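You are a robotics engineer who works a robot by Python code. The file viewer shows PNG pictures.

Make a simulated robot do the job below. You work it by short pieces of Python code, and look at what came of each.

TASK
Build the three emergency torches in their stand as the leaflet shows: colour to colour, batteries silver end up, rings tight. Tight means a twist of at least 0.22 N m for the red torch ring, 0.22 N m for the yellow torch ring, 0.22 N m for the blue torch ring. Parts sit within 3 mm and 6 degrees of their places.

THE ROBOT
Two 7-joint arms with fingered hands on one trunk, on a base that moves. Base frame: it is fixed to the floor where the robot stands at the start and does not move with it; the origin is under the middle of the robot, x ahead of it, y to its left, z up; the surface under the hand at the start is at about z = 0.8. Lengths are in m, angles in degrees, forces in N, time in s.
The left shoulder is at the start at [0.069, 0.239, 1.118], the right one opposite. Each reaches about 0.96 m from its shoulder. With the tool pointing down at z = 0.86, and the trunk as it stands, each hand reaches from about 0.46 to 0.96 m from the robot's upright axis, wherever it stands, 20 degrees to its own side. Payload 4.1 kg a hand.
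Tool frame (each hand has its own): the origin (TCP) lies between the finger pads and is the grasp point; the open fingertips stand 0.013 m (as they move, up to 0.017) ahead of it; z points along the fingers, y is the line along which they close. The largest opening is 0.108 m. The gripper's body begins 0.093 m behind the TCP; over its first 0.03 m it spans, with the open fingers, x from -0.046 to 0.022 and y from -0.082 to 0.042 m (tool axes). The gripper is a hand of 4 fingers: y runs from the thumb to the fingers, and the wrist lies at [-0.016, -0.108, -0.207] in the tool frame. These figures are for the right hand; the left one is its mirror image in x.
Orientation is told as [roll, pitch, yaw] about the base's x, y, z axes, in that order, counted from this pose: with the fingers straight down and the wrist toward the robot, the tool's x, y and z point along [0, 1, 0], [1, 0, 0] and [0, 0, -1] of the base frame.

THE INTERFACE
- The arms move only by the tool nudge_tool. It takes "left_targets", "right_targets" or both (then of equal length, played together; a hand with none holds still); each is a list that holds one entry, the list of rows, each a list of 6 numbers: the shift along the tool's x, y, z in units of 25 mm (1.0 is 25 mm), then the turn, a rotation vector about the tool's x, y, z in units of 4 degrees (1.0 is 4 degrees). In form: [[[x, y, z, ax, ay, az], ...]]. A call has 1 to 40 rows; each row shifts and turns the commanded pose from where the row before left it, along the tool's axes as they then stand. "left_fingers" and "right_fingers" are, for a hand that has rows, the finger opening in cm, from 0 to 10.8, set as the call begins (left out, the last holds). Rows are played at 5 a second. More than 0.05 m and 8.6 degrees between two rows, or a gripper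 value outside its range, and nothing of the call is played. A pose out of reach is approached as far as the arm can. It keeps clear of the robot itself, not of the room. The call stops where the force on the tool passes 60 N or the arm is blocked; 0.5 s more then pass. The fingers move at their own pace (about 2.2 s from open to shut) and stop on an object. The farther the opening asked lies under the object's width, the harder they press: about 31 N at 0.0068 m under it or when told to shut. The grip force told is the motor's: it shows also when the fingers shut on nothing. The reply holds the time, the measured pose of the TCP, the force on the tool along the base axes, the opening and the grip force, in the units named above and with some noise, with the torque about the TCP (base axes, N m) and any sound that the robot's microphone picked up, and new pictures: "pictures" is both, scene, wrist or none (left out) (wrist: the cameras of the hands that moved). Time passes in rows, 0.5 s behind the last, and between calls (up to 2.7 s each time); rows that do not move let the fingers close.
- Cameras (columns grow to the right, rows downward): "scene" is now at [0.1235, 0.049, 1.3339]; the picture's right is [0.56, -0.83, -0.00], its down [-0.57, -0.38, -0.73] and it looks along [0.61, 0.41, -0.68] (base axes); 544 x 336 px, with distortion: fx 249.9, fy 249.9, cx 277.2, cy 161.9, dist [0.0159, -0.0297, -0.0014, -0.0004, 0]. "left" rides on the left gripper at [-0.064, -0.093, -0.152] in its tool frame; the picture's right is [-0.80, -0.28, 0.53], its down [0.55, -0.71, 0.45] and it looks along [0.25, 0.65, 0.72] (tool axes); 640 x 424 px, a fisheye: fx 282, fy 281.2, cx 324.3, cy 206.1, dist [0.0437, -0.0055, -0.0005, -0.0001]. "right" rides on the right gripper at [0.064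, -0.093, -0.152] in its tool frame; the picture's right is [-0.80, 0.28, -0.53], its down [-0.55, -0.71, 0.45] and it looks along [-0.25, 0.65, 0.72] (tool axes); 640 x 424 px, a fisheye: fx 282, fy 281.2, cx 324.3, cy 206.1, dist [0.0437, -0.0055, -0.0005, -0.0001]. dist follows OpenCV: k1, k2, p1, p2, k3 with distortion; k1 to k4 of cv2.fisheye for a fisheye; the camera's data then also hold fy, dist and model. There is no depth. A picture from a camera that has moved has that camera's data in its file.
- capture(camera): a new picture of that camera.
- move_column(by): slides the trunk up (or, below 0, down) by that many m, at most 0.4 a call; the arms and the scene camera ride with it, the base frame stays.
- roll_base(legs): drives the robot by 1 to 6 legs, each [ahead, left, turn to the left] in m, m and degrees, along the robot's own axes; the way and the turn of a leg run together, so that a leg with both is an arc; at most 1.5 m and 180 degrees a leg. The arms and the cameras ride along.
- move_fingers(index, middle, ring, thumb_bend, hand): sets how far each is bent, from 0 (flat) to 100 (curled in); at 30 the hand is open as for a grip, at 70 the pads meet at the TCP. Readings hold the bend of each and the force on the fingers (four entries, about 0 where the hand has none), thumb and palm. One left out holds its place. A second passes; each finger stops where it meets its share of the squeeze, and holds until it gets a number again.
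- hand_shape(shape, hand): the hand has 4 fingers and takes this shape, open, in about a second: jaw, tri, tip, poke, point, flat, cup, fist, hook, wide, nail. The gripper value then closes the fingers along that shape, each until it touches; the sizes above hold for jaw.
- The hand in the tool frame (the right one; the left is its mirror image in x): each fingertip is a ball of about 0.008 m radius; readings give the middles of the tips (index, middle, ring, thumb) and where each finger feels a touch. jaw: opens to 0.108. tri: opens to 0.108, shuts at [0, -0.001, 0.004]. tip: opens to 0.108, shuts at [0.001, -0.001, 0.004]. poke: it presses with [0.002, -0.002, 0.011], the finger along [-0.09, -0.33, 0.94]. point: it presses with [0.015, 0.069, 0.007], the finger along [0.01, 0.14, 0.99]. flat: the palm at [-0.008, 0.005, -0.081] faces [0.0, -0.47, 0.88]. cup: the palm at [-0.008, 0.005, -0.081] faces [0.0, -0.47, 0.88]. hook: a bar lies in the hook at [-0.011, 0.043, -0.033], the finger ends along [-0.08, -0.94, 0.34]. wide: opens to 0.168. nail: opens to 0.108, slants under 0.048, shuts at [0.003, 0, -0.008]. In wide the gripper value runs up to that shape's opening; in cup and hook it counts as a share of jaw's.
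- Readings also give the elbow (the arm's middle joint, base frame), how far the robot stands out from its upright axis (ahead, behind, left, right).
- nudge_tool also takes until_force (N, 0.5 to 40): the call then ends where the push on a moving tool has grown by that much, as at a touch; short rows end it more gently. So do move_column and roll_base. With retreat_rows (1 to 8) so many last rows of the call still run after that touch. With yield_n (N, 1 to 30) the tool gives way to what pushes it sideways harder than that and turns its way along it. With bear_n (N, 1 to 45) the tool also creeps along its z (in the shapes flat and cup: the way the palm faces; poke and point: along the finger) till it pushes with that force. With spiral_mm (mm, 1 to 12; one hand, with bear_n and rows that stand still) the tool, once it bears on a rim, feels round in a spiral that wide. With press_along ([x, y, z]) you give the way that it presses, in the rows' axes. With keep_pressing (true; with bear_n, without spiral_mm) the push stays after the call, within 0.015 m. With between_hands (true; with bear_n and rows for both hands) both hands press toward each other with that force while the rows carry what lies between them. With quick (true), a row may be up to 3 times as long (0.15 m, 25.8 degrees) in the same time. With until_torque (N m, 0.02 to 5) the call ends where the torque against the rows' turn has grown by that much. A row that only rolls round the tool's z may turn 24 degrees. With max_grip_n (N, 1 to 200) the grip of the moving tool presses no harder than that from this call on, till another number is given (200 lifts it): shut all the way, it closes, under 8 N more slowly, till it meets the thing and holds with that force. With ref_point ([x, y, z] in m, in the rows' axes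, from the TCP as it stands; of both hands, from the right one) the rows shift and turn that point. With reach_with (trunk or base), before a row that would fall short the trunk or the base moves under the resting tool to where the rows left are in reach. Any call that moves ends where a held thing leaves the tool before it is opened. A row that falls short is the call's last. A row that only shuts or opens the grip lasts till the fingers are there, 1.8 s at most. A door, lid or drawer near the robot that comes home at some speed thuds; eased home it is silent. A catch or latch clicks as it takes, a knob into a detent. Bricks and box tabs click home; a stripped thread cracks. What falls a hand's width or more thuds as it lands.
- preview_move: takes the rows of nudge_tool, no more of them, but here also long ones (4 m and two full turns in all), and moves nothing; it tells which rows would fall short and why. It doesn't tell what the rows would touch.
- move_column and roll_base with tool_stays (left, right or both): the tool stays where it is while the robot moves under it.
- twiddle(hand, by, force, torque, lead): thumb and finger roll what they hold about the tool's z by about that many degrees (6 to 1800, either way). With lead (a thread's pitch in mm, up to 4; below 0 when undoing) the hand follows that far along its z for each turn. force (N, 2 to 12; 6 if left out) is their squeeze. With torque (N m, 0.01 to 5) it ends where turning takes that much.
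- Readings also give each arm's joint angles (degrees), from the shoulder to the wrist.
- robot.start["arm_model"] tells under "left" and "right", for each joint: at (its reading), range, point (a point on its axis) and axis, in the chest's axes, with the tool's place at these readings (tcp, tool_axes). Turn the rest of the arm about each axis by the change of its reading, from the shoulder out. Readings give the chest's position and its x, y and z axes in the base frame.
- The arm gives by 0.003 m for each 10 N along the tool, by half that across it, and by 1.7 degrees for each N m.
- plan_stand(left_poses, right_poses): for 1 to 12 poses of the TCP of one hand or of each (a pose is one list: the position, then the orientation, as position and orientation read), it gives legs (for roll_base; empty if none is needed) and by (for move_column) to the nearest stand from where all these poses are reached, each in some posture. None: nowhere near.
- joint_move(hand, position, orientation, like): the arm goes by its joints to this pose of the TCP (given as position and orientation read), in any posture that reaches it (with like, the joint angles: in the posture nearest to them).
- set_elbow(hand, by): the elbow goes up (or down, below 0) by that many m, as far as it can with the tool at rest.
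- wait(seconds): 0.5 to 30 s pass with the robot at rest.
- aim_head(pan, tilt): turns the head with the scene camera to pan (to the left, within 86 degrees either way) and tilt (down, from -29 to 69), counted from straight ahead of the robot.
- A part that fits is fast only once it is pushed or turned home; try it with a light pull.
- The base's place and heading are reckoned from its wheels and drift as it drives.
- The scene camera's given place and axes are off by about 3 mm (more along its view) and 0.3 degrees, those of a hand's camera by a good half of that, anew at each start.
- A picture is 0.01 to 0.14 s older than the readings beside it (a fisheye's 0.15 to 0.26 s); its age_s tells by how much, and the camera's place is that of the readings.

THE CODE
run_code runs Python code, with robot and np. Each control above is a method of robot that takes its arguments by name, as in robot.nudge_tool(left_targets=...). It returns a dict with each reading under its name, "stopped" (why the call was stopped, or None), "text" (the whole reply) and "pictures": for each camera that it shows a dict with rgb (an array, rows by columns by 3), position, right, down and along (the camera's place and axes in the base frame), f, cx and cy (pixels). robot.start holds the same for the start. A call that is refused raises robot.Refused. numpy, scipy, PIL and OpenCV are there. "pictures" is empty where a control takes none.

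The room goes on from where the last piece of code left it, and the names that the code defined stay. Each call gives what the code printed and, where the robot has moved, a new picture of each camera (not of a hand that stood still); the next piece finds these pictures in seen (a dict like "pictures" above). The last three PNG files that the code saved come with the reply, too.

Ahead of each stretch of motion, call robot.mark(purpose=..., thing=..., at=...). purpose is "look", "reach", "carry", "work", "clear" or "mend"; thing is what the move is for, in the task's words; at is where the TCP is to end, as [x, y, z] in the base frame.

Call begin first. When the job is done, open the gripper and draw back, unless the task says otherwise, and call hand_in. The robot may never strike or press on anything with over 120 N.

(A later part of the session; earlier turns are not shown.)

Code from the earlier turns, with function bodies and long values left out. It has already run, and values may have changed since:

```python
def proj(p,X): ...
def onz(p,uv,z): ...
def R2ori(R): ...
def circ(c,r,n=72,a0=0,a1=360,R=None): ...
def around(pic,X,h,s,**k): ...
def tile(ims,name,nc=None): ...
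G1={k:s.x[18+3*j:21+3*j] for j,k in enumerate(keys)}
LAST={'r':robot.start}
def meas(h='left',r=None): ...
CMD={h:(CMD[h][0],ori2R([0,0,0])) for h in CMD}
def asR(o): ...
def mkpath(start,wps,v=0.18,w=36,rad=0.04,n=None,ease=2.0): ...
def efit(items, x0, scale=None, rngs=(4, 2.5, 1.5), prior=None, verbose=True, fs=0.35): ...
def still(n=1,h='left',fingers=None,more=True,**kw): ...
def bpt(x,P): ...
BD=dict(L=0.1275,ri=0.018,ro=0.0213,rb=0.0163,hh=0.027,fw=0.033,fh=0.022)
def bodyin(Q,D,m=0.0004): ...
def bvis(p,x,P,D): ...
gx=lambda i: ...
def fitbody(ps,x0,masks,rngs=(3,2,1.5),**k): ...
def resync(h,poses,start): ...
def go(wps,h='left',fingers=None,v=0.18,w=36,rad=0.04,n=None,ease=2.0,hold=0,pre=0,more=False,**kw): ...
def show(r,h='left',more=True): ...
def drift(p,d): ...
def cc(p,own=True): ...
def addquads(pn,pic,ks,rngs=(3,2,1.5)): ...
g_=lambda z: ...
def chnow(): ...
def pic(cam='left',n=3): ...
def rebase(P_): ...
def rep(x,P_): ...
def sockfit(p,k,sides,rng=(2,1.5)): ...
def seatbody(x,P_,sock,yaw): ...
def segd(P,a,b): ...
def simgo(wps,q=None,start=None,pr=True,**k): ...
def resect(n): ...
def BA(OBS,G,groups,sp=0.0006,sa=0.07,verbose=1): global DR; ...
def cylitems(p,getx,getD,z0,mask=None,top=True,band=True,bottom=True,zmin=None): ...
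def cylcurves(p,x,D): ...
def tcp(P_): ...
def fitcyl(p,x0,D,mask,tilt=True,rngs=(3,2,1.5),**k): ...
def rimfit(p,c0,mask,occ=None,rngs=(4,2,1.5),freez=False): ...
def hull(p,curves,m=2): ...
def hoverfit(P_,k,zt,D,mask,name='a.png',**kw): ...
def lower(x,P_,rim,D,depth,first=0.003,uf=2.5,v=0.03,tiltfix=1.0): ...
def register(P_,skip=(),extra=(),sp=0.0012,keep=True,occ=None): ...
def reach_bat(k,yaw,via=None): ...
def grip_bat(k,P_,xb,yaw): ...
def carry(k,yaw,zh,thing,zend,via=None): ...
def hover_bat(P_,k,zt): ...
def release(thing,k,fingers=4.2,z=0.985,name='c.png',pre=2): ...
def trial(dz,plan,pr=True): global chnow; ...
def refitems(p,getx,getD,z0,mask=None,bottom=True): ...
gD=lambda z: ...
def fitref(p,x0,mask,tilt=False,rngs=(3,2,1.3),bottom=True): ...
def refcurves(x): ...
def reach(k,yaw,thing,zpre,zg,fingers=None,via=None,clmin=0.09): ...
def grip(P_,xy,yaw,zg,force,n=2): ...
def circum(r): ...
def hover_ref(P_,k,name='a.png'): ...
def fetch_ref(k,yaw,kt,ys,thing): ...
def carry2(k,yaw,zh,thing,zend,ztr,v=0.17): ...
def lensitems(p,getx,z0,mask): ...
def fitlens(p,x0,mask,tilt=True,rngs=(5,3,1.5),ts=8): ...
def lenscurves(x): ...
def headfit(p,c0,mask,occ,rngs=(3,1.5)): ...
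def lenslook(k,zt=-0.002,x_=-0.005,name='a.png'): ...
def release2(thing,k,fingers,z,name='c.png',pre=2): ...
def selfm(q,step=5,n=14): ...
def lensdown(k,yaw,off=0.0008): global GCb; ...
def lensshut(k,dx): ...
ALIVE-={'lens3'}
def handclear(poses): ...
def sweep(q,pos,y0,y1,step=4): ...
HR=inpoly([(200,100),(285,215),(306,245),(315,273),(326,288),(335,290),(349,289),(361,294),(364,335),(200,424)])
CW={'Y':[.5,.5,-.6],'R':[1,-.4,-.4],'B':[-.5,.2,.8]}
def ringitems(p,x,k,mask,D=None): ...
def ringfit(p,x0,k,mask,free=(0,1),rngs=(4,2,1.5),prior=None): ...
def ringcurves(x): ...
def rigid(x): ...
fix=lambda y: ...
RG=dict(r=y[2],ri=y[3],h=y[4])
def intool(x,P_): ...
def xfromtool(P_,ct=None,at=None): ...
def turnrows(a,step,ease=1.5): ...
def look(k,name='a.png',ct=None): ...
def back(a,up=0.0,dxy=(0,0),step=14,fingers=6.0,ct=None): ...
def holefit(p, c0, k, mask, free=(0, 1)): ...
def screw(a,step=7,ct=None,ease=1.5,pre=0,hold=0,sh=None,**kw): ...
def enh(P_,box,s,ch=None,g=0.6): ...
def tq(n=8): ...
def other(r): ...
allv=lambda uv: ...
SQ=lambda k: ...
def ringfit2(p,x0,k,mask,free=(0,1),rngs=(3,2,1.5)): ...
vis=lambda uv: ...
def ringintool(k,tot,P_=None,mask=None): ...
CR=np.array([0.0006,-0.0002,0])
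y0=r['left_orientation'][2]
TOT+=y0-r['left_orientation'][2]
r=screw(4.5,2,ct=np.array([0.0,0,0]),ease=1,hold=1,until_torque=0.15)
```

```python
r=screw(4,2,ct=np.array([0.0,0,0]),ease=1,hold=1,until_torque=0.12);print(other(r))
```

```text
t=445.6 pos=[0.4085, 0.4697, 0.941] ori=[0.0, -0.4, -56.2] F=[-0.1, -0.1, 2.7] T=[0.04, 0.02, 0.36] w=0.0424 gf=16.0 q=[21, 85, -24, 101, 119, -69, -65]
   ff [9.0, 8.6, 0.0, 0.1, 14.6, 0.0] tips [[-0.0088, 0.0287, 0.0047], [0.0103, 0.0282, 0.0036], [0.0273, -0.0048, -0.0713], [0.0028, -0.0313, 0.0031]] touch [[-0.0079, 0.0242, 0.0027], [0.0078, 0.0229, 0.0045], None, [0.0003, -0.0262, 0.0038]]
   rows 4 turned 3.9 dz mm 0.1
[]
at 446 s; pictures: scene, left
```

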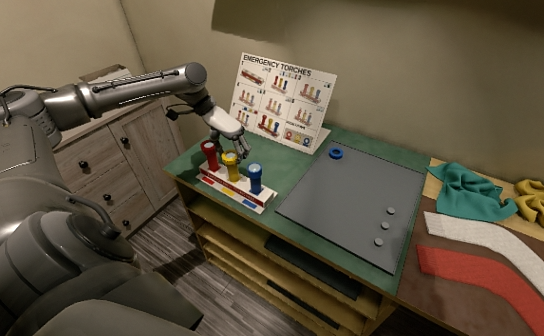

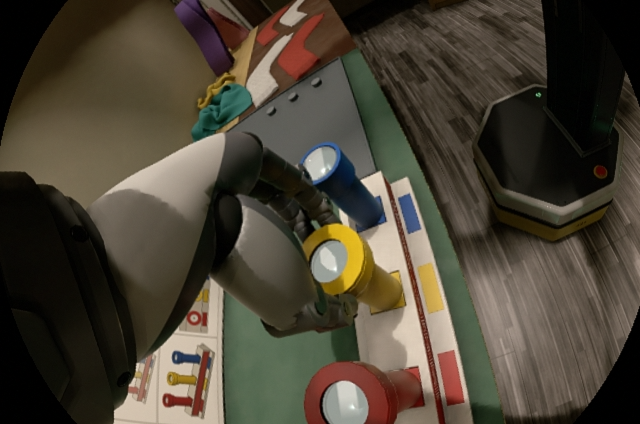

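```python
ALIVE.discard('topY')
GCb=np.array([-0.001,0.0,0])
c0=CMD['left'][0];y0=R2ori(CMD['left'][1])[2]
b=G1['ringB']
for yaw in (0,10,20):
    t_=b-asR(yaw)@GCb
    wps=[([c0[0],c0[1],1.0],y0),([0.64,0.365,0.99],yaw-8),([t_[0]-0.01,t_[1]-0.005,0.93],yaw),([t_[0],t_[1],0.855],yaw)]
    e,Q,cl,ep=simgo(wps+[([t_[0],t_[1],0.8225],yaw)],rad=0.035)
    ps=mkpath(CMD['left'],wps+[([t_[0],t_[1],0.8225],yaw)],v=0.1,rad=0.035);print(yaw,'leaf',handclear(ps).round(3),len(ps))
    s=G1['topB']
    for yy in (50,58):
        w2=[([t_[0]-0.005,t_[1]-0.005,0.93],yaw),([0.62,0.35,0.997],(yy+yaw)*0.5),([s[0],s[1],0.997],yy),([s[0],s[1],0.95],yy)]
        e2,Q2,cl2,_=simgo(w2,q=Q[-1],start=ep);print('    leaf',handclear(mkpath(ep,w2,v=0.1)).round(3))
        q=Q2[-1]
        for i in range(2):
            y_,q_,EL,rate,j=sweep(q,np.r_[s[:2],0.945],yy,yy-192);y2,q,EL2,rate2,j2=sweep(q_,np.r_[s[:2],0.945],y_,yy);print('      ',y_,q_.round(0),'rate %.1f'%rate,'back',y2,q.round(0),'elbow z',EL[:,2].min().round(2))
```

```text
sim q [ 57.  34. -54.  55.  60. -46.   9.] err 0.0000 margins [ 88.  57.  93.  35.  43.  44. 108.] q2max 87 elbow zmin 1.08 arm axis to torch 0.119
0 leaf 0.016 30
   sim q [ 21.  77. -38. 139.  33. -89.  92.] err 0.0001 margins [ 87.  58.  94.   4. 104.  24.  80.] q2max 78 elbow zmin 1.08 arm axis to torch 0.123
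    leaf 0.017
       -134.0 [  49.   68.  -45.   99.  115. -109. -110.] rate 2.1 back 50.0 [ 22.  78. -40. 138.  32. -87.  94.] elbow z 1.14
       -138.0 [  51.   68.  -47.   99.  115. -110. -113.] rate 2.1 back 50.0 [ 24.  79. -43. 139.  32. -86.  95.] elbow z 1.15
   sim q [ 23.  73. -39. 138.  33. -97.  98.] err 0.0001 margins [ 89.  58.  94.   4. 104.  15.  74.] q2max 75 elbow zmin 1.08 arm axis to torch 0.122
    leaf 0.017
       -134.0 [  49.   68.  -45.   99.  115. -109. -110.] rate 2.1 back 58.0 [ 24.  75. -41. 138.  32. -95. 100.] elbow z 1.12
       -134.0 [  50.   69.  -47.   99.  116. -108. -111.] rate 2.1 back 58.0 [ 26.  76. -44. 138.  33. -94. 102.] elbow z 1.14
   sim q [ 56.  34. -55.  58.  50. -47.  26.] err 0.0000 margins [ 88.  57.  92.  32.  43.  44. 108.] q2max 87 elbow zmin 1.07 arm axis to torch 0.115
10 leaf 0.022 30
   sim q [ 21.  76. -37. 139.  33. -89.  92.] err 0.0001 margins [ 87.  58.  92.   4. 113.  23.  80.] q2max 77 elbow zmin 1.08 arm axis to torch 0.119
    leaf 0.023
       -134.0 [  49.   68.  -44.   99.  115. -110. -110.] rate 2.1 back 50.0 [ 22.  77. -39. 138.  32. -88.  93.] elbow z 1.13
       -138.0 [  50.   68.  -46.   99.  115. -110. -113.] rate 2.1 back 50.0 [ 23.  79. -42. 138.  32. -86.  95.] elbow z 1.15
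   sim q [ 23.  73. -38. 138.  32. -97.  98.] err 0.0001 margins [ 89.  58.  92.   4. 113.  15.  74.] q2max 74 elbow zmin 1.08 arm axis to torch 0.119
    leaf 0.023
       -134.0 [  49.   68.  -44.   99.  115. -110. -110.] rate 2.1 back 58.0 [ 24.  74. -40. 138.  32. -96.  99.] elbow z 1.12
       -134.0 [  50.   68.  -46.   99.  116. -109. -111.] rate 2.1 back 58.0 [ 25.  76. -43. 138.  33. -94. 101.] elbow z 1.13
   sim q [ 55.  33. -56.  59.  41. -51.  41.] err 0.0000 margins [ 88.  56.  91.  30.  43.  44. 108.] q2max 87 elbow zmin 1.07 arm axis to torch 0.115
20 leaf 0.026 31
   sim q [ 20.  75. -36. 138.  32. -90.  91.] err 0.0000 margins [ 86.  57.  92.   4. 120.  21.  81.] q2max 77 elbow zmin 1.07 arm axis to torch 0.118
    leaf 0.026
       -134.0 [  48.   67.  -43.   99.  115. -110. -110.] rate 2.0 back 50.0 [ 21.  76. -39. 138.  32. -88.  93.] elbow z 1.13
       -138.0 [  50.   67.  -46.   99.  115. -111. -113.] rate 2.1 back 50.0 [ 23.  78. -41. 138.  32. -87.  94.] elbow z 1.14
   sim q [ 22.  72. -37. 138.  32. -98.  97.] err 0.0000 margins [ 88.  57.  92.   4. 120.  14.  75.] q2max 73 elbow zmin 1.07 arm axis to torch 0.118
    leaf 0.026
       -134.0 [  48.   67.  -43.   99.  115. -110. -110.] rate 2.0 back 58.0 [ 23.  73. -39. 138.  32. -96.  99.] elbow z 1.11
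       -134.0 [  49.   68.  -45.   99.  116. -109. -110.] rate 2.1 back 58.0 [ 25.  75. -42. 138.  33. -95. 100.] elbow z 1.13
at 446 s; pictures: none, as the robot has not moved
```

```python
yaw=20;t_=b-asR(yaw)@GCb
wps=[([c0[0],c0[1],1.0],y0),([0.64,0.36,0.99],yaw-6),([t_[0]-0.01,t_[1]-0.008,0.93],yaw),([t_[0],t_[1]-0.002,0.855],yaw)]
e,Q,cl,ep=simgo(wps+[([t_[0],t_[1],0.8225],yaw)],rad=0.035);assert e<0.002 and cl>0.1
ps=mkpath(CMD['left'],wps,v=0.1,rad=0.035);print(handclear(ps))
robot.mark(purpose='clear',thing='yellow torch ring',at=[c0[0],c0[1],0.99])
r=still(1,fingers=6.6,more=False)
robot.mark(purpose='reach',thing='blue torch ring',at=[t_[0],t_[1],0.8225])
r=go(wps,v=0.18,rad=0.035,hold=1,ease=2.5)
P_=pic();register(P_,skip=['ringB']);p=cc(P_)
xx=ringfit(p,np.r_[G1['ringB'],0,0],'B',lambda uv:uv[:,1]<303,(0,1),rngs=(6,3,1.5));c=xx[:3];print(c,(c-G1['ringB'])*1e3,tcp(P_)[0])
S_=pic('scene',4);R_=pic('right',3)
tile([around(p,G1['ringB'],55,8,curves=ringcurves(xx),gamma=0.7),around(cc(R_),G1['ringB']+[-0.03,0.03,0.06],73,6,gamma=0.7)],'a.png')
```

```text
sim q [ 55.  34. -56.  59.  41. -51.  41.] err 0.0000 margins [ 88.  57.  91.  29.  43.  44. 108.] q2max 87 elbow zmin 1.07 arm axis to torch 0.115
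0.028698723139142672
t=447.0 pos=[0.4074, 0.4699, 0.9382] ori=[-0.1, -0.4, -56.8] F=[-0.1, -1.5, -0.6] T=[0.0, -0.01, 0.02] w=0.0655 gf=0.1 q=[21, 84, -24, 101, 119, -69, -66]
   extra {'left_mean force': [0.52, -0.02, 1.1]}
t=452.0 pos=[0.7908, 0.3748, 0.8537] ori=[0.1, -0.2, 19.1] F=[-0.3, -0.8, 0.0] T=[0.0, 0.0, 0.0] w=0.0659 gf=0.0 q=[55, 36, -54, 66, 41, -55, 42]
   rows 22 err mm [-0.97 -6.06 -1.3 ] deg [ 0.16 -0.16 -0.9 ]
   fit n=164 med=0.17 in=0.86
[0.7935 0.3808 0.8254] [ 1.4092 -1.1204  0.    ] [0.7905 0.3742 0.8531]
at 452 s; pictures: scene, left, a.png
```

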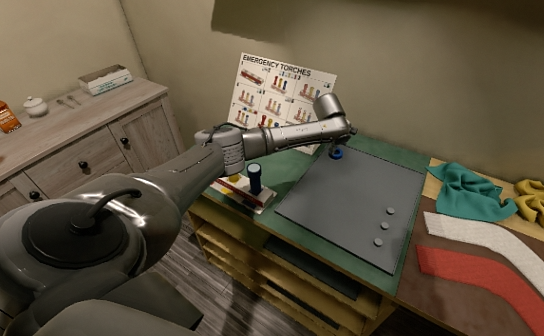

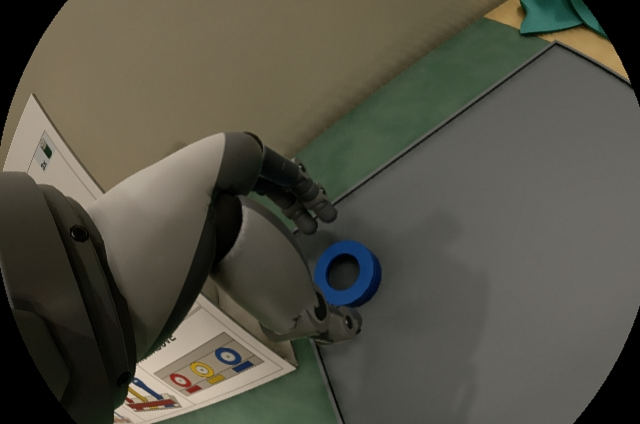

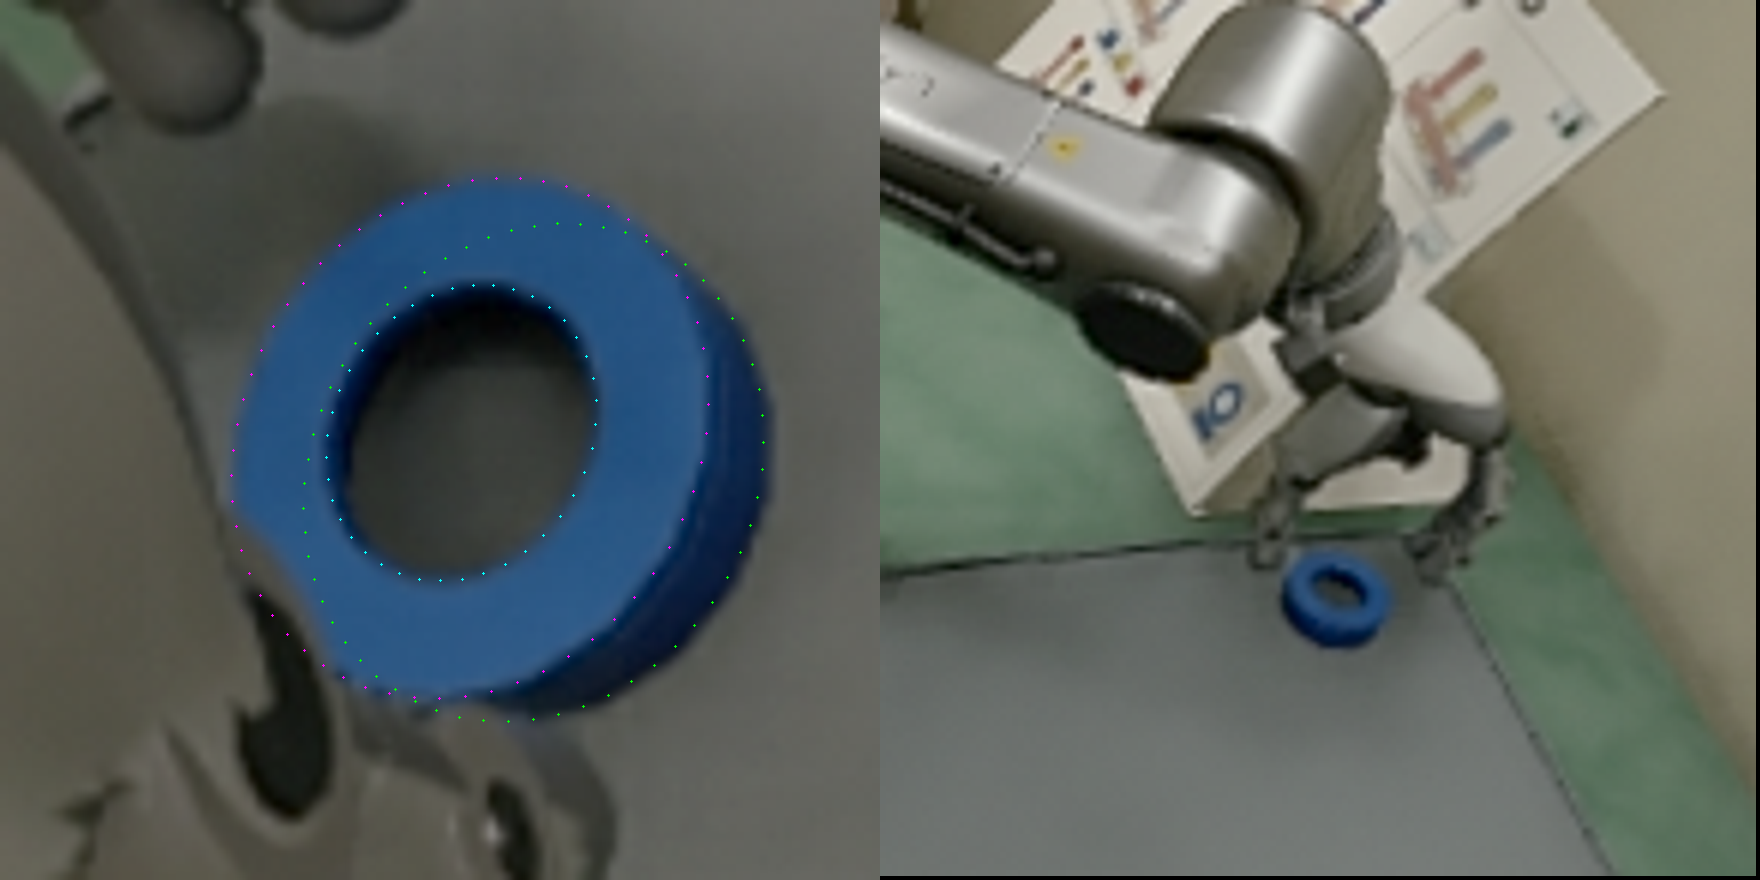

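```python
A=onz(p,np.array([[340.,203],[450,128]]),0.812);B=onz(p,np.array([[318.,352],[342,420]]),0.812);print(A,B)
def dl(P,q):
    d=P[1,:2]-P[0,:2];d/=np.linalg.norm(d);v=q[:2]-P[0,:2];return abs(d[0]*v[1]-d[1]*v[0])
t_=c-asR(20)@GCb
for tip in np.array(LAST['r']['left_fingertips'])[[0,1,3]]:
    q=t_+asR(20)@tip;print(q[:2].round(3),'back lip %.3f'%dl(A,q),'left lip %.3f'%dl(B,q))
print(handclear([(np.r_[t_[:2],z],asR(20)) for z in (0.85,0.835,0.822)]))
```

```text
[[0.8643 0.3872 0.812 ]
 [0.9037 0.2728 0.812 ]] [[0.7352 0.4109 0.812 ]
 [0.6832 0.3907 0.812 ]]
[0.834 0.386] back lip 0.029 left lip 0.059
[0.829 0.405] back lip 0.028 left lip 0.040
[0.753 0.371] back lip 0.110 left lip 0.044
0.02748303083613598
at 452 s; pictures: none, as the robot has not moved
```

```python
r=grip(P_,c,20,0.8225,15,n=2)
print(circum(r));ALIVE.discard('ringB')
Pg=pic();p=cc(Pg,False)
for free in [(0,1),(0,1,2),(0,1,2,3,4)]:
    xg=ringfit(p,np.r_[c,0,0],'B',HR,free,rngs=(5,2.5,1.5));print(xg,intool(xg,Pg))
tile([around(p,c,60,8,gamma=0.7,curves=ringcurves(xg))],'a.png')
```

```text
t=453.3 pos=[0.793, 0.3825, 0.8235] ori=[0.2, 0.0, 20.0] F=[0.8, 0.0, -0.7] T=[0.01, 0.04, -0.01] w=0.0659 gf=0.0 q=[54, 33, -54, 60, 40, -51, 41]
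   rows 5 err mm [-0.18  0.76  1.  ] deg [0.19 0.07 0.  ]
t=455.2 pos=[0.7929, 0.3825, 0.8236] ori=[0.2, 0.0, 20.0] F=[0.1, -1.0, -0.3] T=[0.0, 0.05, -0.02] w=0.043 gf=14.4 q=[54, 33, -54, 60, 40, -51, 41]
   ff [7.0, 6.0, 0.0, 0.0, 13.5, 0.0] tips [[-0.0101, 0.0294, 0.004], [0.0097, 0.0279, 0.0045], [0.0271, -0.0064, -0.067], [0.0029, -0.0308, 0.0029]] touch [[-0.0087, 0.0241, 0.0041], [0.008, 0.0229, 0.0045], None, [0.002, -0.0256, 0.003]]
   extra {'left_mean force': [0.06, 0.15, 0.14]}
(array([-0.0024, -0.0004]), np.float64(0.03081813309456963))
   fit n=126 med=0.20 in=0.97
[0.7928 0.3796 0.8254 0.     0.    ] (array([-1.6,  0. , -2.2]), array([-1.6,  0.1, 11.1]), array([ 0.1, -0.1]))
   fit n=126 med=0.19 in=0.96
[0.7926 0.3794 0.8258 0.     0.    ] (array([-1.7, -0.2, -2.6]), array([-1.7, -0.2, 10.7]), array([ 0.1, -0.1]))
   fit n=128 med=0.16 in=0.97
[ 0.7931  0.38    0.8245  0.0044 -0.0219] (array([-1.3,  0.5, -1.3]), array([-1.4,  0.8, 12. ]), array([ 0.3, -1.3]))
at 455 s; pictures: scene, left, a.png
```

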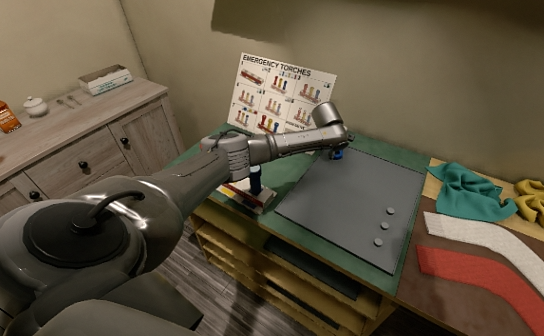

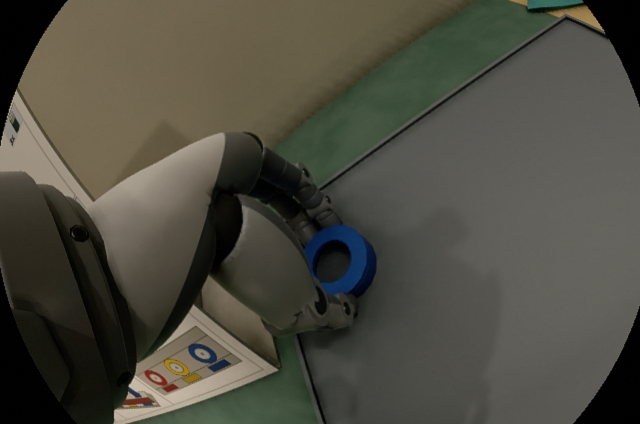

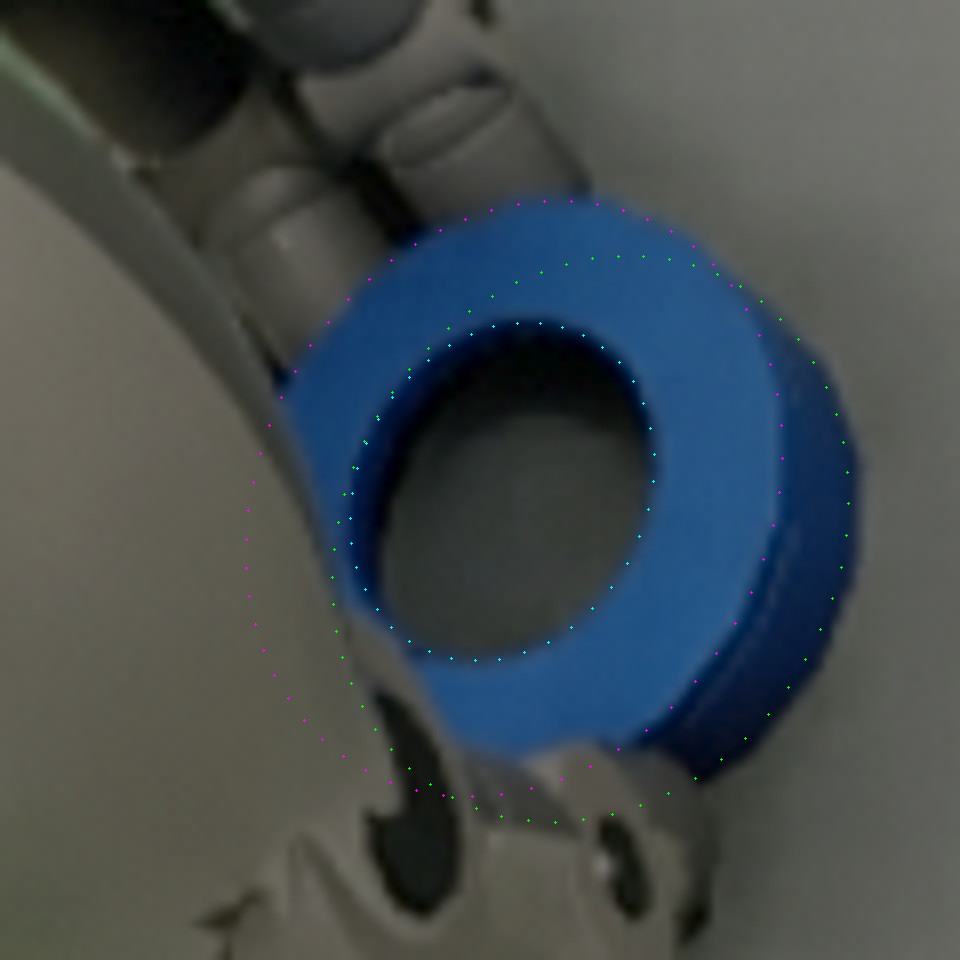

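```python
CT=np.array([-0.0018,0.0,-0.0021]);GCb=np.r_[CT[:2],0]
top=s=G1['topB'];c0=CMD['left'][0];yaw=58;t_=s-asR(yaw)@GCb;hb=RG['h']+CT[2]
robot.mark(purpose='carry',thing='blue torch ring',at=[t_[0],t_[1],s[2]+hb-0.003])
wps=[([c0[0]-0.006,c0[1]-0.008,0.93],20),([0.62,0.35,0.997],38),([t_[0],t_[1],0.997],yaw),([t_[0],t_[1],s[2]+hb+0.012],yaw)]
e,Q,cl,ep=simgo(wps);hc=handclear(mkpath(CMD['left'],wps,v=0.1));print(hc);assert e<0.002 and cl>0.1 and hc>0.02
r=go(wps,v=0.18,hold=1,more=True)
Ph=pic();x0=xfromtool(Ph);p=cc(Ph,False)
occ=hull(p,ringcurves(x0)[1:],2)
register(Ph,skip=['topB'],occ=occ)
p=cc(Ph);x0=xfromtool(Ph);print('ring off rim',((x0[:3]-top)*1e3).round(1))
for free in [(0,1,2),(0,1,2,3,4),(0,1)]:
    xr=ringfit2(p,x0,'B',HR,free);print(((xr[:3]-top)*1e3).round(1),intool(xr,Ph))
occ=hull(p,ringcurves(xr)[1:],1.5);hole=hull(p,[circ(xr[:3]-[0,0,0.003],RG['ri'])],-1.5);hole2=hull(p,[circ(xr[:3],RG['ri'])],-1.5)
vis=lambda uv:occ(uv)|(~hole(uv)&~hole2(uv))
th=headfit(p,top,HR,vis);print('head',((th-top)*1e3).round(1))
tile([around(p,top,75,6.5,gamma=0.7,curves=ringcurves(xr)+[circ(th,0.0215,60),circ(th-[0,0,BD['hh']],0.0215,60),SQ('sB'),SQ('tB')]),around(p,top,75,6.5,gamma=0.7)],'a.png')
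```

```text
sim q [  21.   71.  -33.  139.   34. -100.   95.] err 0.0000 margins [ 87.  57.  93.   4. 121.  12.  77.] q2max 72 elbow zmin 1.07 arm axis to torch 0.117
0.027797211178477124
t=459.9 pos=[0.4383, 0.3864, 0.9687] ori=[0.2, 0.3, 57.9] F=[0.8, -1.0, 0.9] T=[-0.01, 0.01, 0.01] w=0.0426 gf=15.3 q=[22, 72, -33, 139, 34, -100, 95]
   ff [7.3, 7.0, 0.0, 0.0, 14.0, 0.1] tips [[-0.009, 0.0293, 0.0037], [0.0097, 0.0279, 0.0045], [0.0266, -0.0051, -0.0711], [0.0029, -0.0308, 0.0029]] touch [[-0.008, 0.0244, 0.0035], [0.0078, 0.0233, 0.0043], None, [0.0025, -0.0246, 0.0033]]
   rows 17 err mm [1.22 0.44 1.99] deg [-0.15  0.33 -0.1 ]
   reg [-0.5  0.6  0.3] [ 0.    0.02 -0.01] rms 0.19 ['tB']
ring off rim [-2.1  0.5 27.3]
   fit n=96 med=0.28 in=0.66
[-1.9  1.1 26.7] (array([-1.6,  0.6, -1.5]), array([-1.6,  0.6, 11.8]), array([ 0., -0.]))
   fit n=97 med=0.29 in=0.65
[-1.8  1.2 26.5] (array([-1.6,  0.8, -1.3]), array([-1.5,  0.8, 12. ]), array([-0.6,  0.2]))
   fit n=96 med=0.30 in=0.67
[-1.9  0.7 27.3] (array([-1.8,  0.2, -2.1]), array([-1.8,  0.2, 11.2]), array([ 0., -0.]))
   fit n=68 med=0.30 in=0.78
head [0.5 0.2 0. ]
at 460 s; pictures: scene, left, a.png
```

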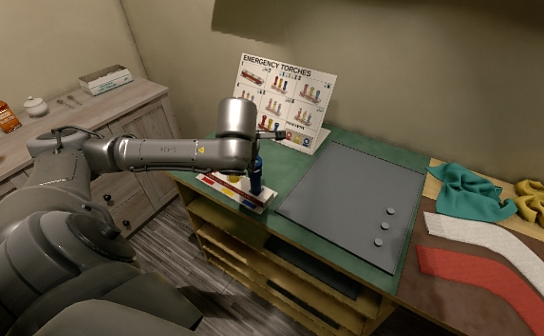

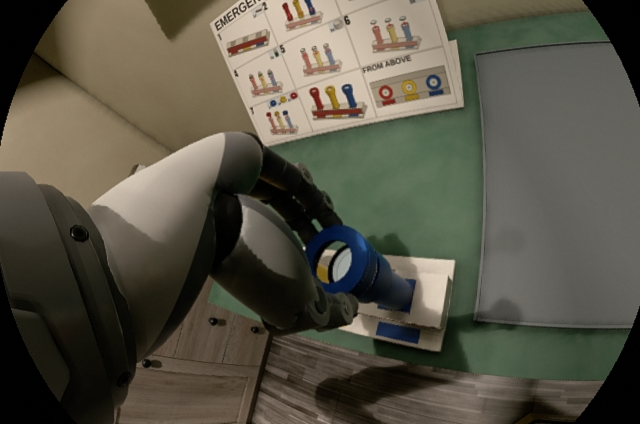

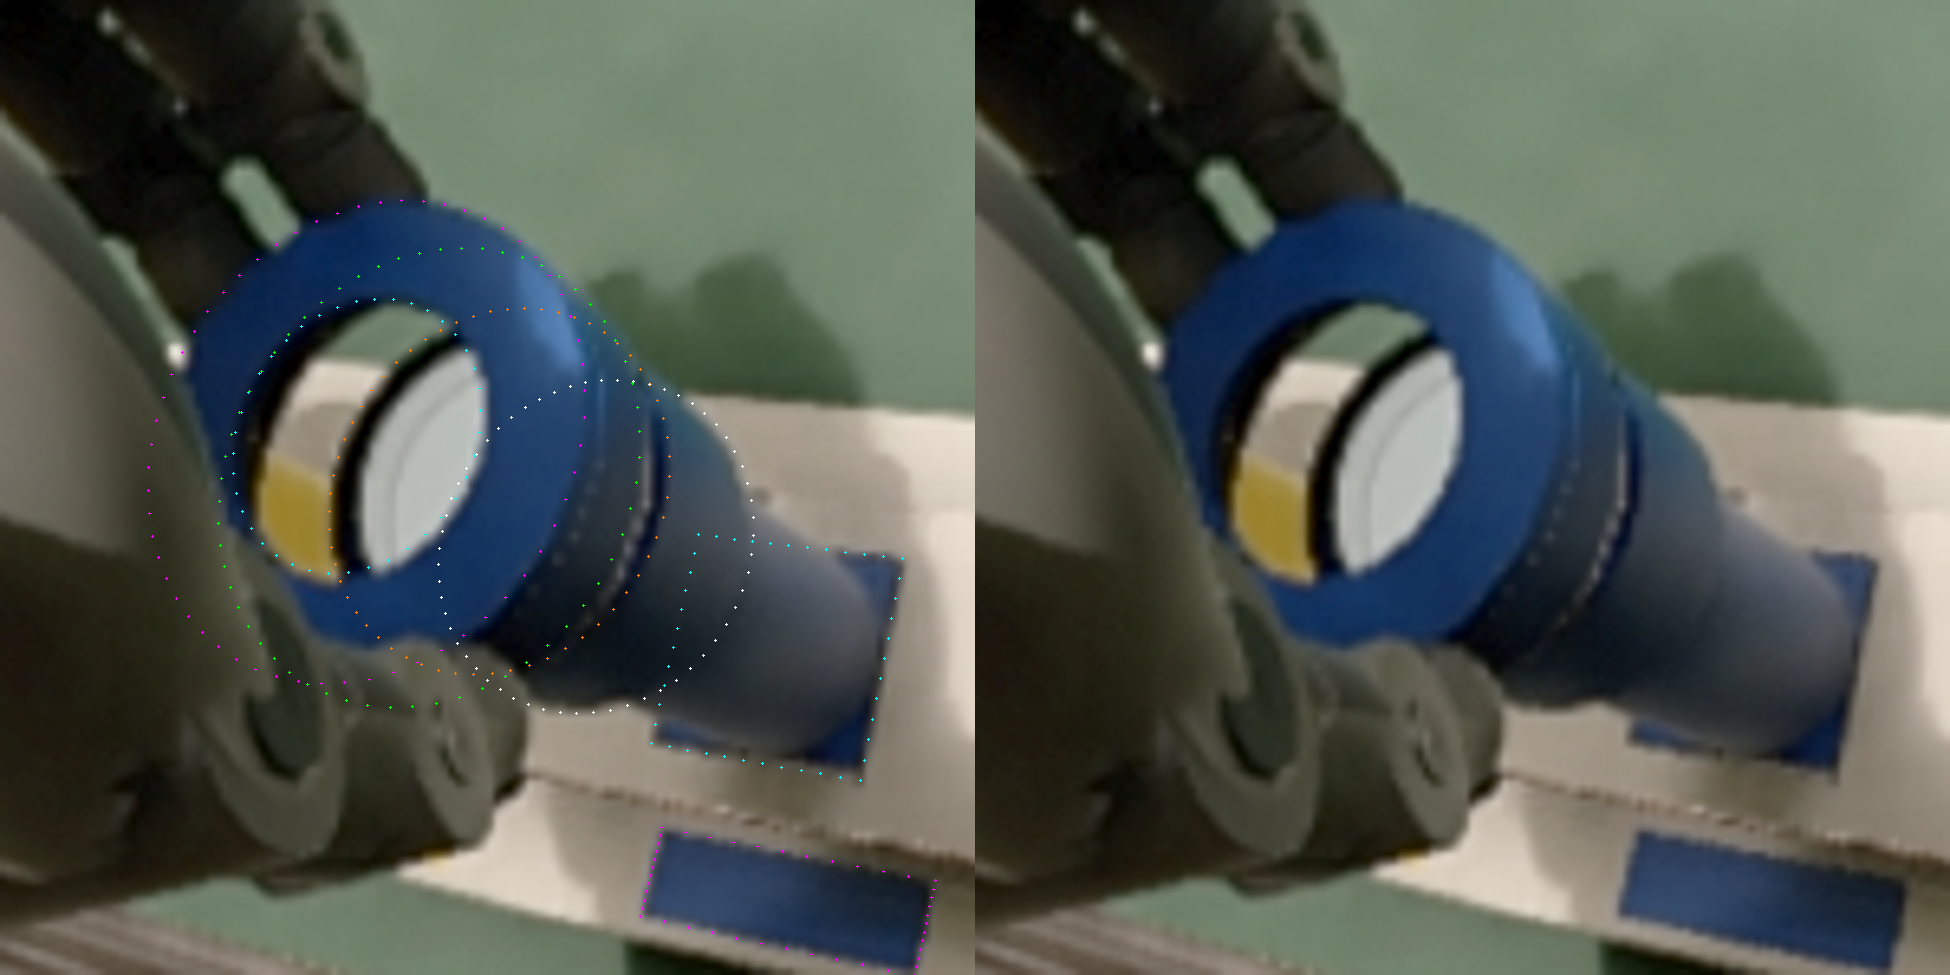

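```python
CT=np.array([-0.0021,-0.0002,-0.002]);GCb=np.r_[CT[:2],0];hb=RG['h']+CT[2]
rebase(Ph);t_=top+[-0.0002,-0.0004,0]-asR(58)@GCb;print(t_-CMD['left'][0])
r=go([([t_[0],t_[1],top[2]+hb+0.003],58),([t_[0],t_[1],top[2]+hb-0.008],58)],rad=0.002,v=0.025,w=8,ease=1,until_force=3,more=True)
print('depth mm',(top[2]+hb-meas()[0][2])*1e3)
P1=look('B')
```

```text
[ 0.0017 -0.0005 -0.0252]
t=461.4 pos=[0.4381, 0.3854, 0.9567] ori=[-0.3, -0.1, 57.9] F=[0.9, -0.1, 0.7] T=[-0.03, 0.04, -0.01] w=0.0427 gf=15.0 q=[21, 70, -34, 138, 32, -99, 96]
   STOP stopped in row 5 (left hand): the force on the tool changed by as much as was asked; the commanded pose now lies on the row's line, as far along as the tool got
   ff [7.3, 7.1, 0.1, 0.0, 14.3, 0.0] tips [[-0.009, 0.0293, 0.0037], [0.0097, 0.0279, 0.0045], [0.0266, -0.0051, -0.0711], [0.0029, -0.0308, 0.0029]] touch [[-0.0077, 0.0243, 0.0041], [0.0078, 0.0235, 0.0047], None, [0.003, -0.0248, 0.0028]]
   rows 6 err mm [ 1.43 -0.51  0.03] deg [-0.07 -0.31 -0.1 ]
depth mm -1.8903489460111444
   reg [0.2 1.3 0.2] [-0.02  0.01 -0.01] rms 0.34 ['tB']
   ring (by hand) off rim mm [ 0.5 -1.1 15.1]
at 461 s; pictures: scene, left, a.png
```

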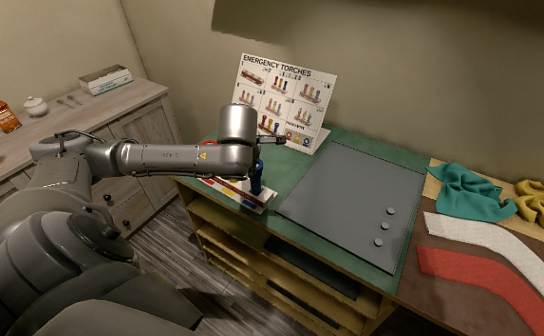

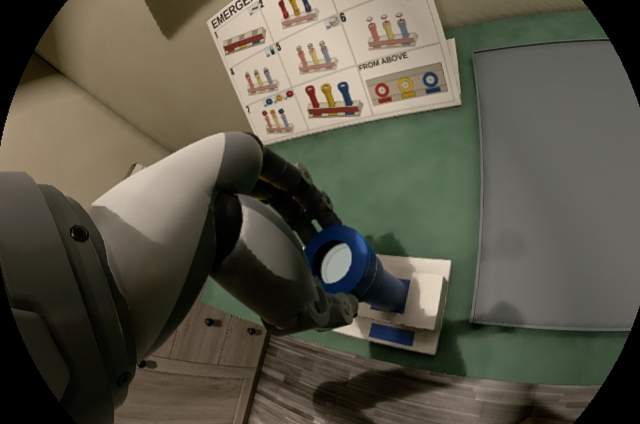

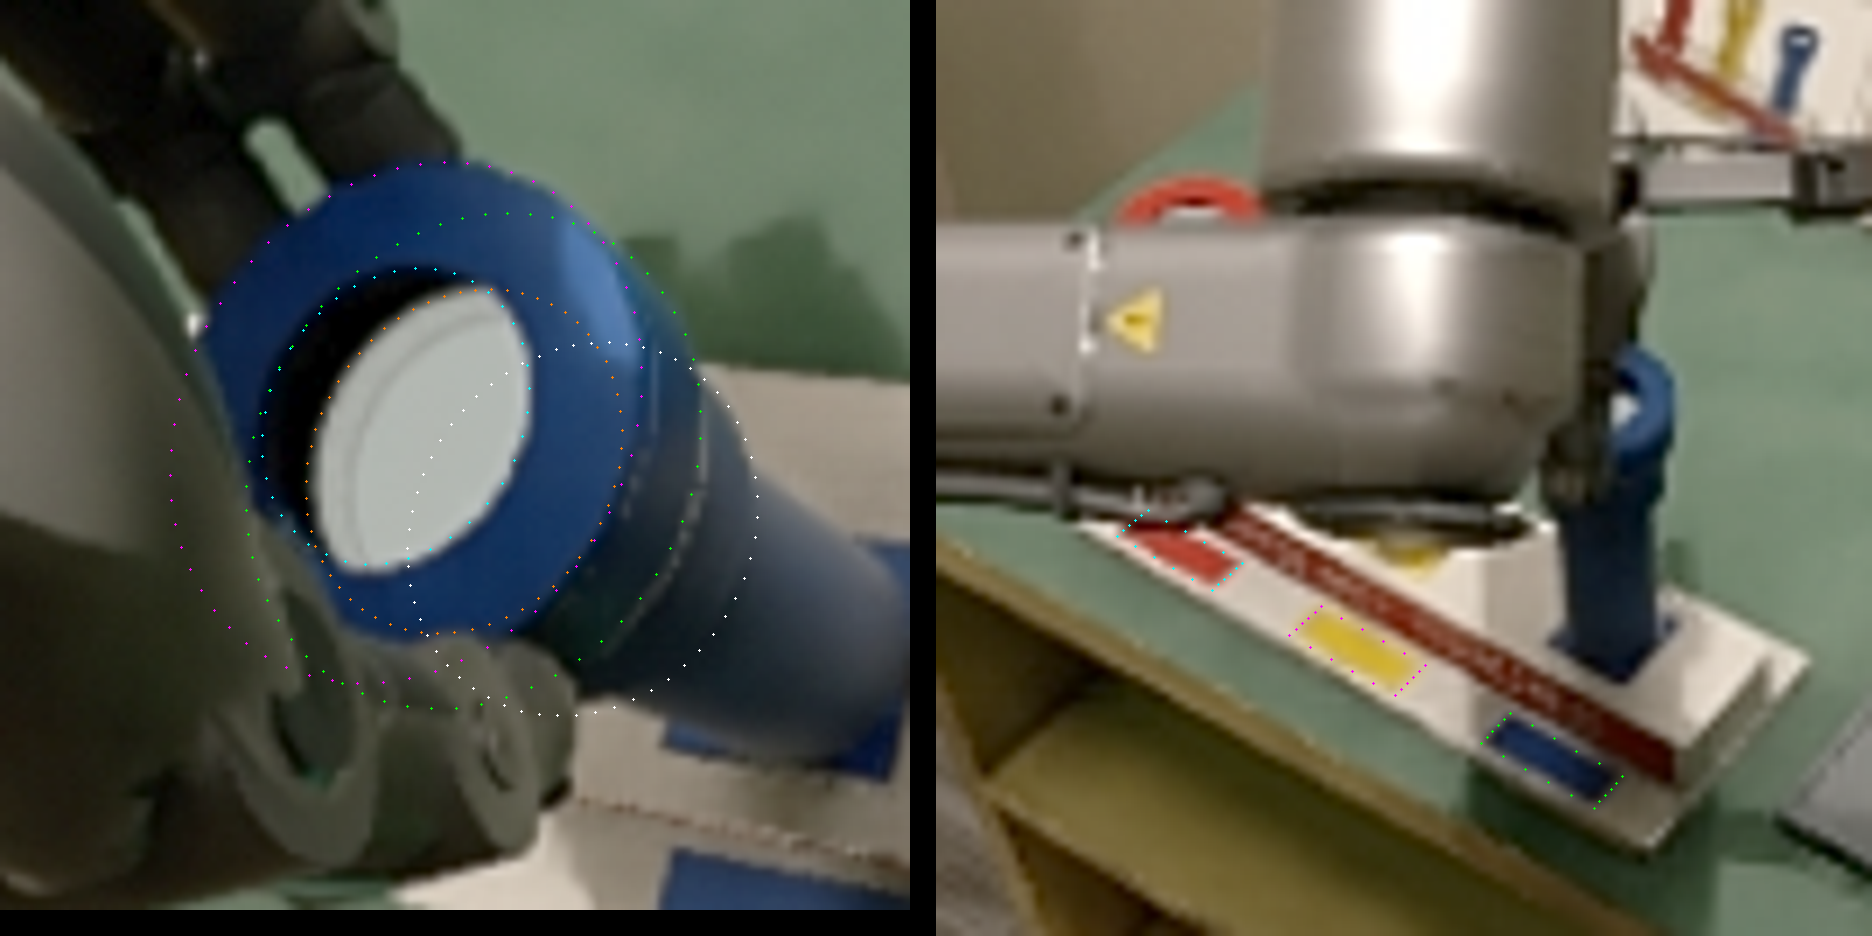

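```python
p=cc(P1);x0=xfromtool(P1)
def ringfit3(p,x0,k,mask,free=(0,1),rngs=(2.5,1.5)):
    x=np.array(x0,float);free=list(free);c=p['position']-x[:3];a=np.degrees(np.arctan2(c[1],c[0]))
    def full(y):
        z=x.copy();z[free]=y;return z
    its=[]
    for fn,o in ((lambda y:bpt(full(y),circ([0,0,0],RG['ri'],40,a-80,a+80)),dict(sign=-1,cw=[.5,.5,0])),
                 (lambda y:bpt(full(y),circ([0,0,0],RG['ri'],40,a+100,a+260)),dict(sign=1,cw=[0,0,1])),
                 (lambda y:bpt(full(y),circ([0,0,0],RG['r'],40,a+95,a+230)),dict(cw=CW[k],sign=-1))):
        v=mask(proj(p,fn(x[free])));its.append((p,fn,dict(mask=lambda uv,v=v:v,thr=2,inside=lambda y:full(y)[:3],**o)))
    return full(efit(its,x[free],rngs=rngs))
for free in [(0,1,2),(0,1)]:
    xr=ringfit3(p,x0,'B',HR,free);print(((xr[:3]-top)*1e3).round(1),intool(xr,P1))
p_h=cc(Ph)
for free in [(0,1,2),(0,1)]:
    xr_=ringfit3(p_h,xfromtool(Ph),'B',HR,free);print('hover',((xr_[:3]-top)*1e3).round(1),intool(xr_,Ph))
occ=hull(p,ringcurves(xr)[1:],1.5);hole=hull(p,[circ(xr[:3]-[0,0,0.003],RG['ri'])],-1.5);hole2=hull(p,[circ(xr[:3],RG['ri'])],-1.5)
vis=lambda uv:occ(uv)
th=headfit(p,top,HR,vis);print('head by outline',((th-top)*1e3).round(1))
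c_=p['position']-top;a=np.degrees(np.arctan2(c_[1],c_[0]))
y=efit([(p,lambda y:circ([y[0],y[1],top[2]],0.0171,40,a+125,a+235),dict(sign=-1,inside=lambda y:[y[0],y[1],top[2]]))],top[:2],rngs=(3,1.5));print('lens',(y-top[:2])*1e3)
y_=efit([(p_h,lambda y:circ([y[0],y[1],top[2]],0.0171,40,a+135,a+225),dict(sign=-1,inside=lambda y:[y[0],y[1],top[2]]))],top[:2],rngs=(3,1.5));print('lens at hover',(y_-top[:2])*1e3)
R_=pic('right',6);S_=pic('scene',6)
tile([around(p,top+[0,0,-0.01],70,7,gamma=0.55,curves=ringcurves(xr)+[circ(th,0.0215,60),circ(th-[0,0,BD['hh']],0.0215,60),SQ('sB')]),around(cc(R_),top,22,22,gamma=0.6)],'a.png')
```

```text
fit n=93 med=0.17 in=0.86
[ 0.4 -3.7 19. ] (array([-3.4, -2.5, -5.9]), array([-3.4, -2.5,  7.4]), array([-0.,  0.]))
   fit n=93 med=0.56 in=0.56
[ 0.6 -1.  15.1] (array([-2.1,  0. , -2. ]), array([-2.1,  0. , 11.3]), array([-0.,  0.]))
   fit n=89 med=0.24 in=0.82
hover [-2.  -1.7 29.9] (array([-3. , -1.8, -4.8]), array([-3. , -1.8,  8.6]), array([ 0., -0.]))
   fit n=89 med=0.43 in=0.73
hover [-1.8  0.3 27.2] (array([-2.1, -0. , -2. ]), array([-2.1, -0. , 11.3]), array([ 0., -0.]))
   fit n=25 med=0.10 in=0.92
head by outline [ 0.3 -0.4  0. ]
   fit n=40 med=0.12 in=1.00
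lens [1.0547 0.2194]
   fit n=40 med=0.08 in=1.00
lens at hover [0.8931 0.364 ]
at 461 s; pictures: a.png
```

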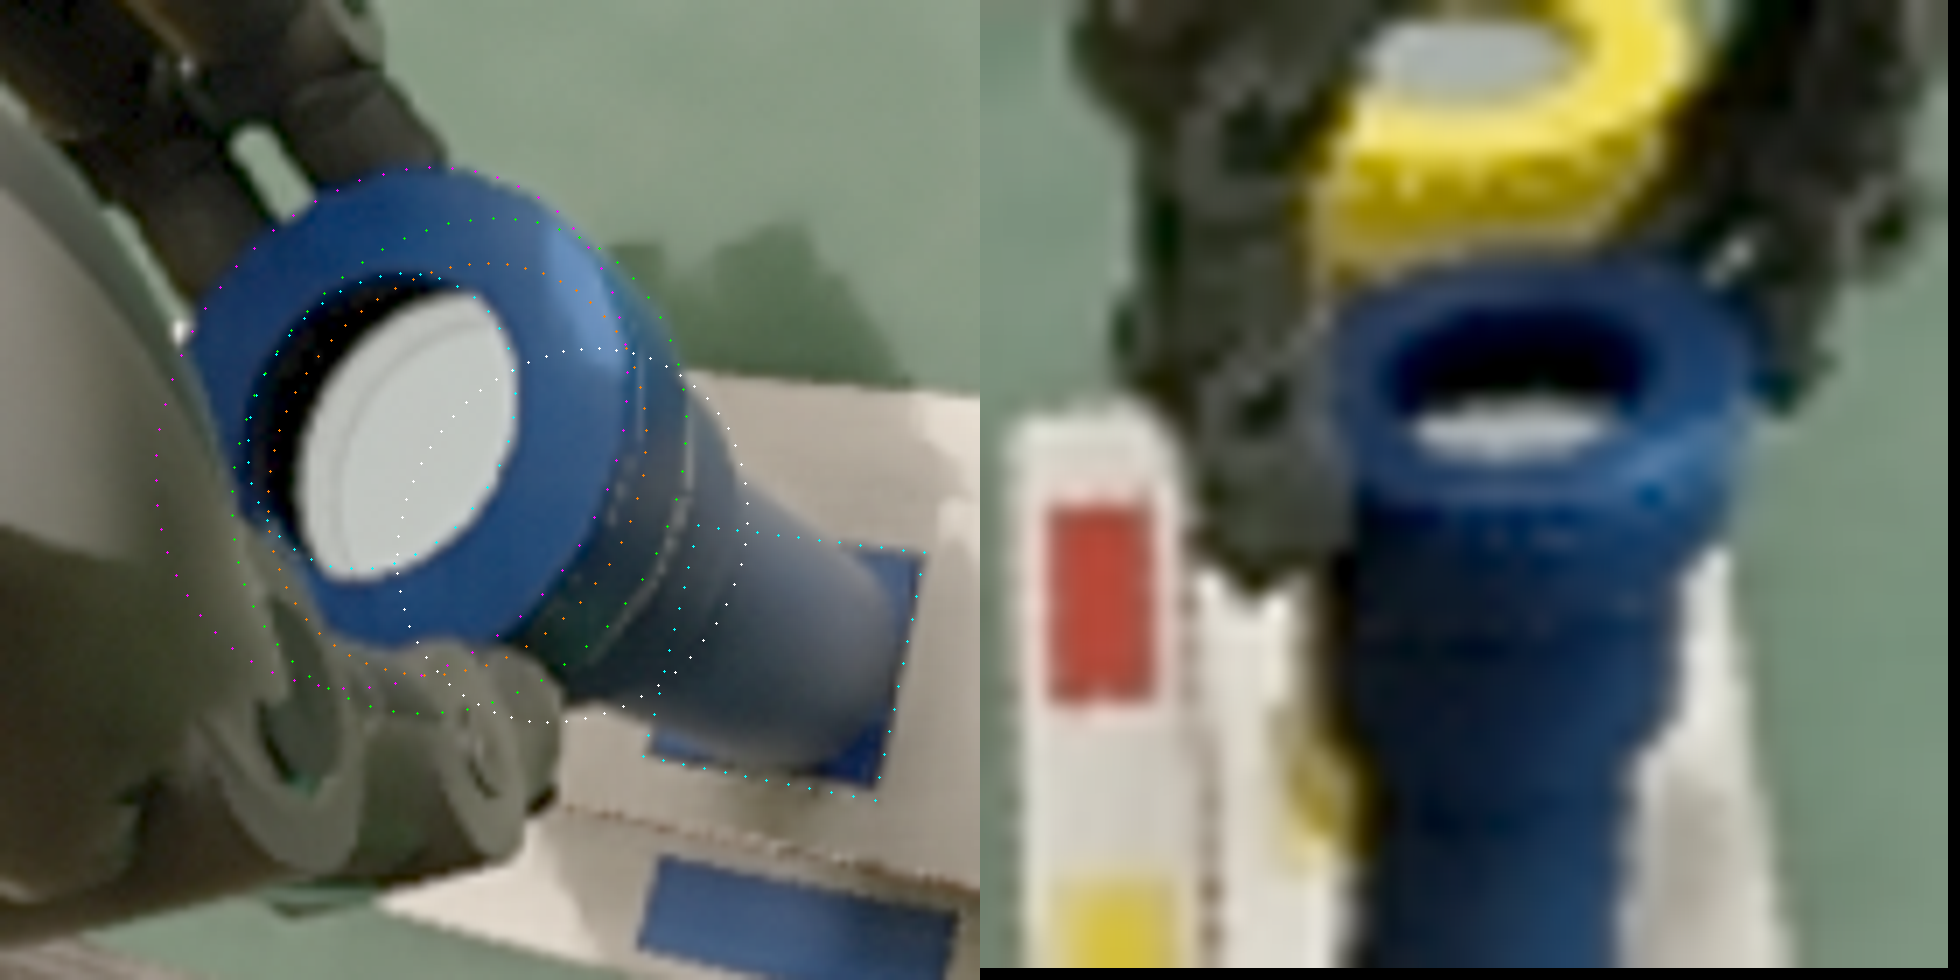

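```python
robot.mark(purpose='mend',thing='blue torch ring',at=[top[0],top[1],top[2]+hb-0.004])
rebase(P1);c0=CMD['left'][0];t_=c0+[-0.0002,0.0014,0]
r=go([([t_[0],t_[1],c0[2]+0.0018],58),([t_[0],t_[1],top[2]+hb-0.008],58)],rad=0.0005,v=0.012,w=8,ease=1,until_force=3,more=True)
print('depth mm',(top[2]+hb-meas()[0][2])*1e3)
P1=look('B')
```

```text
t=463.4 pos=[0.4381, 0.3869, 0.9497] ori=[0.3, 0.0, 58.0] F=[0.3, -1.0, 0.8] T=[-0.05, 0.04, 0.03] w=0.0435 gf=14.5 q=[20, 70, -35, 138, 31, -99, 95]
   STOP stopped in row 7 (left hand): the force on the tool changed by as much as was asked; the commanded pose now lies on the row's line, as far along as the tool got
   ff [7.9, 7.3, 0.0, 0.0, 14.1, 0.0] tips [[-0.009, 0.0293, 0.0037], [0.0083, 0.0291, 0.0037], [0.0266, -0.0051, -0.0711], [0.0029, -0.0308, 0.0029]] touch [[-0.0072, 0.0243, 0.0035], [0.0069, 0.024, 0.0038], None, [0.0019, -0.0251, 0.0026]]
   rows 7 err mm [0.87 0.33 0.  ] deg [ 0.16  0.25 -0.  ]
depth mm 5.109651053988862
   reg [ 0.6  0.2 -0.2] [-0.01 -0.01  0.  ] rms 0.25 ['tB']
   ring (by hand) off rim mm [-0.1  0.7  8.8]
at 463 s; pictures: scene, left, a.png
```

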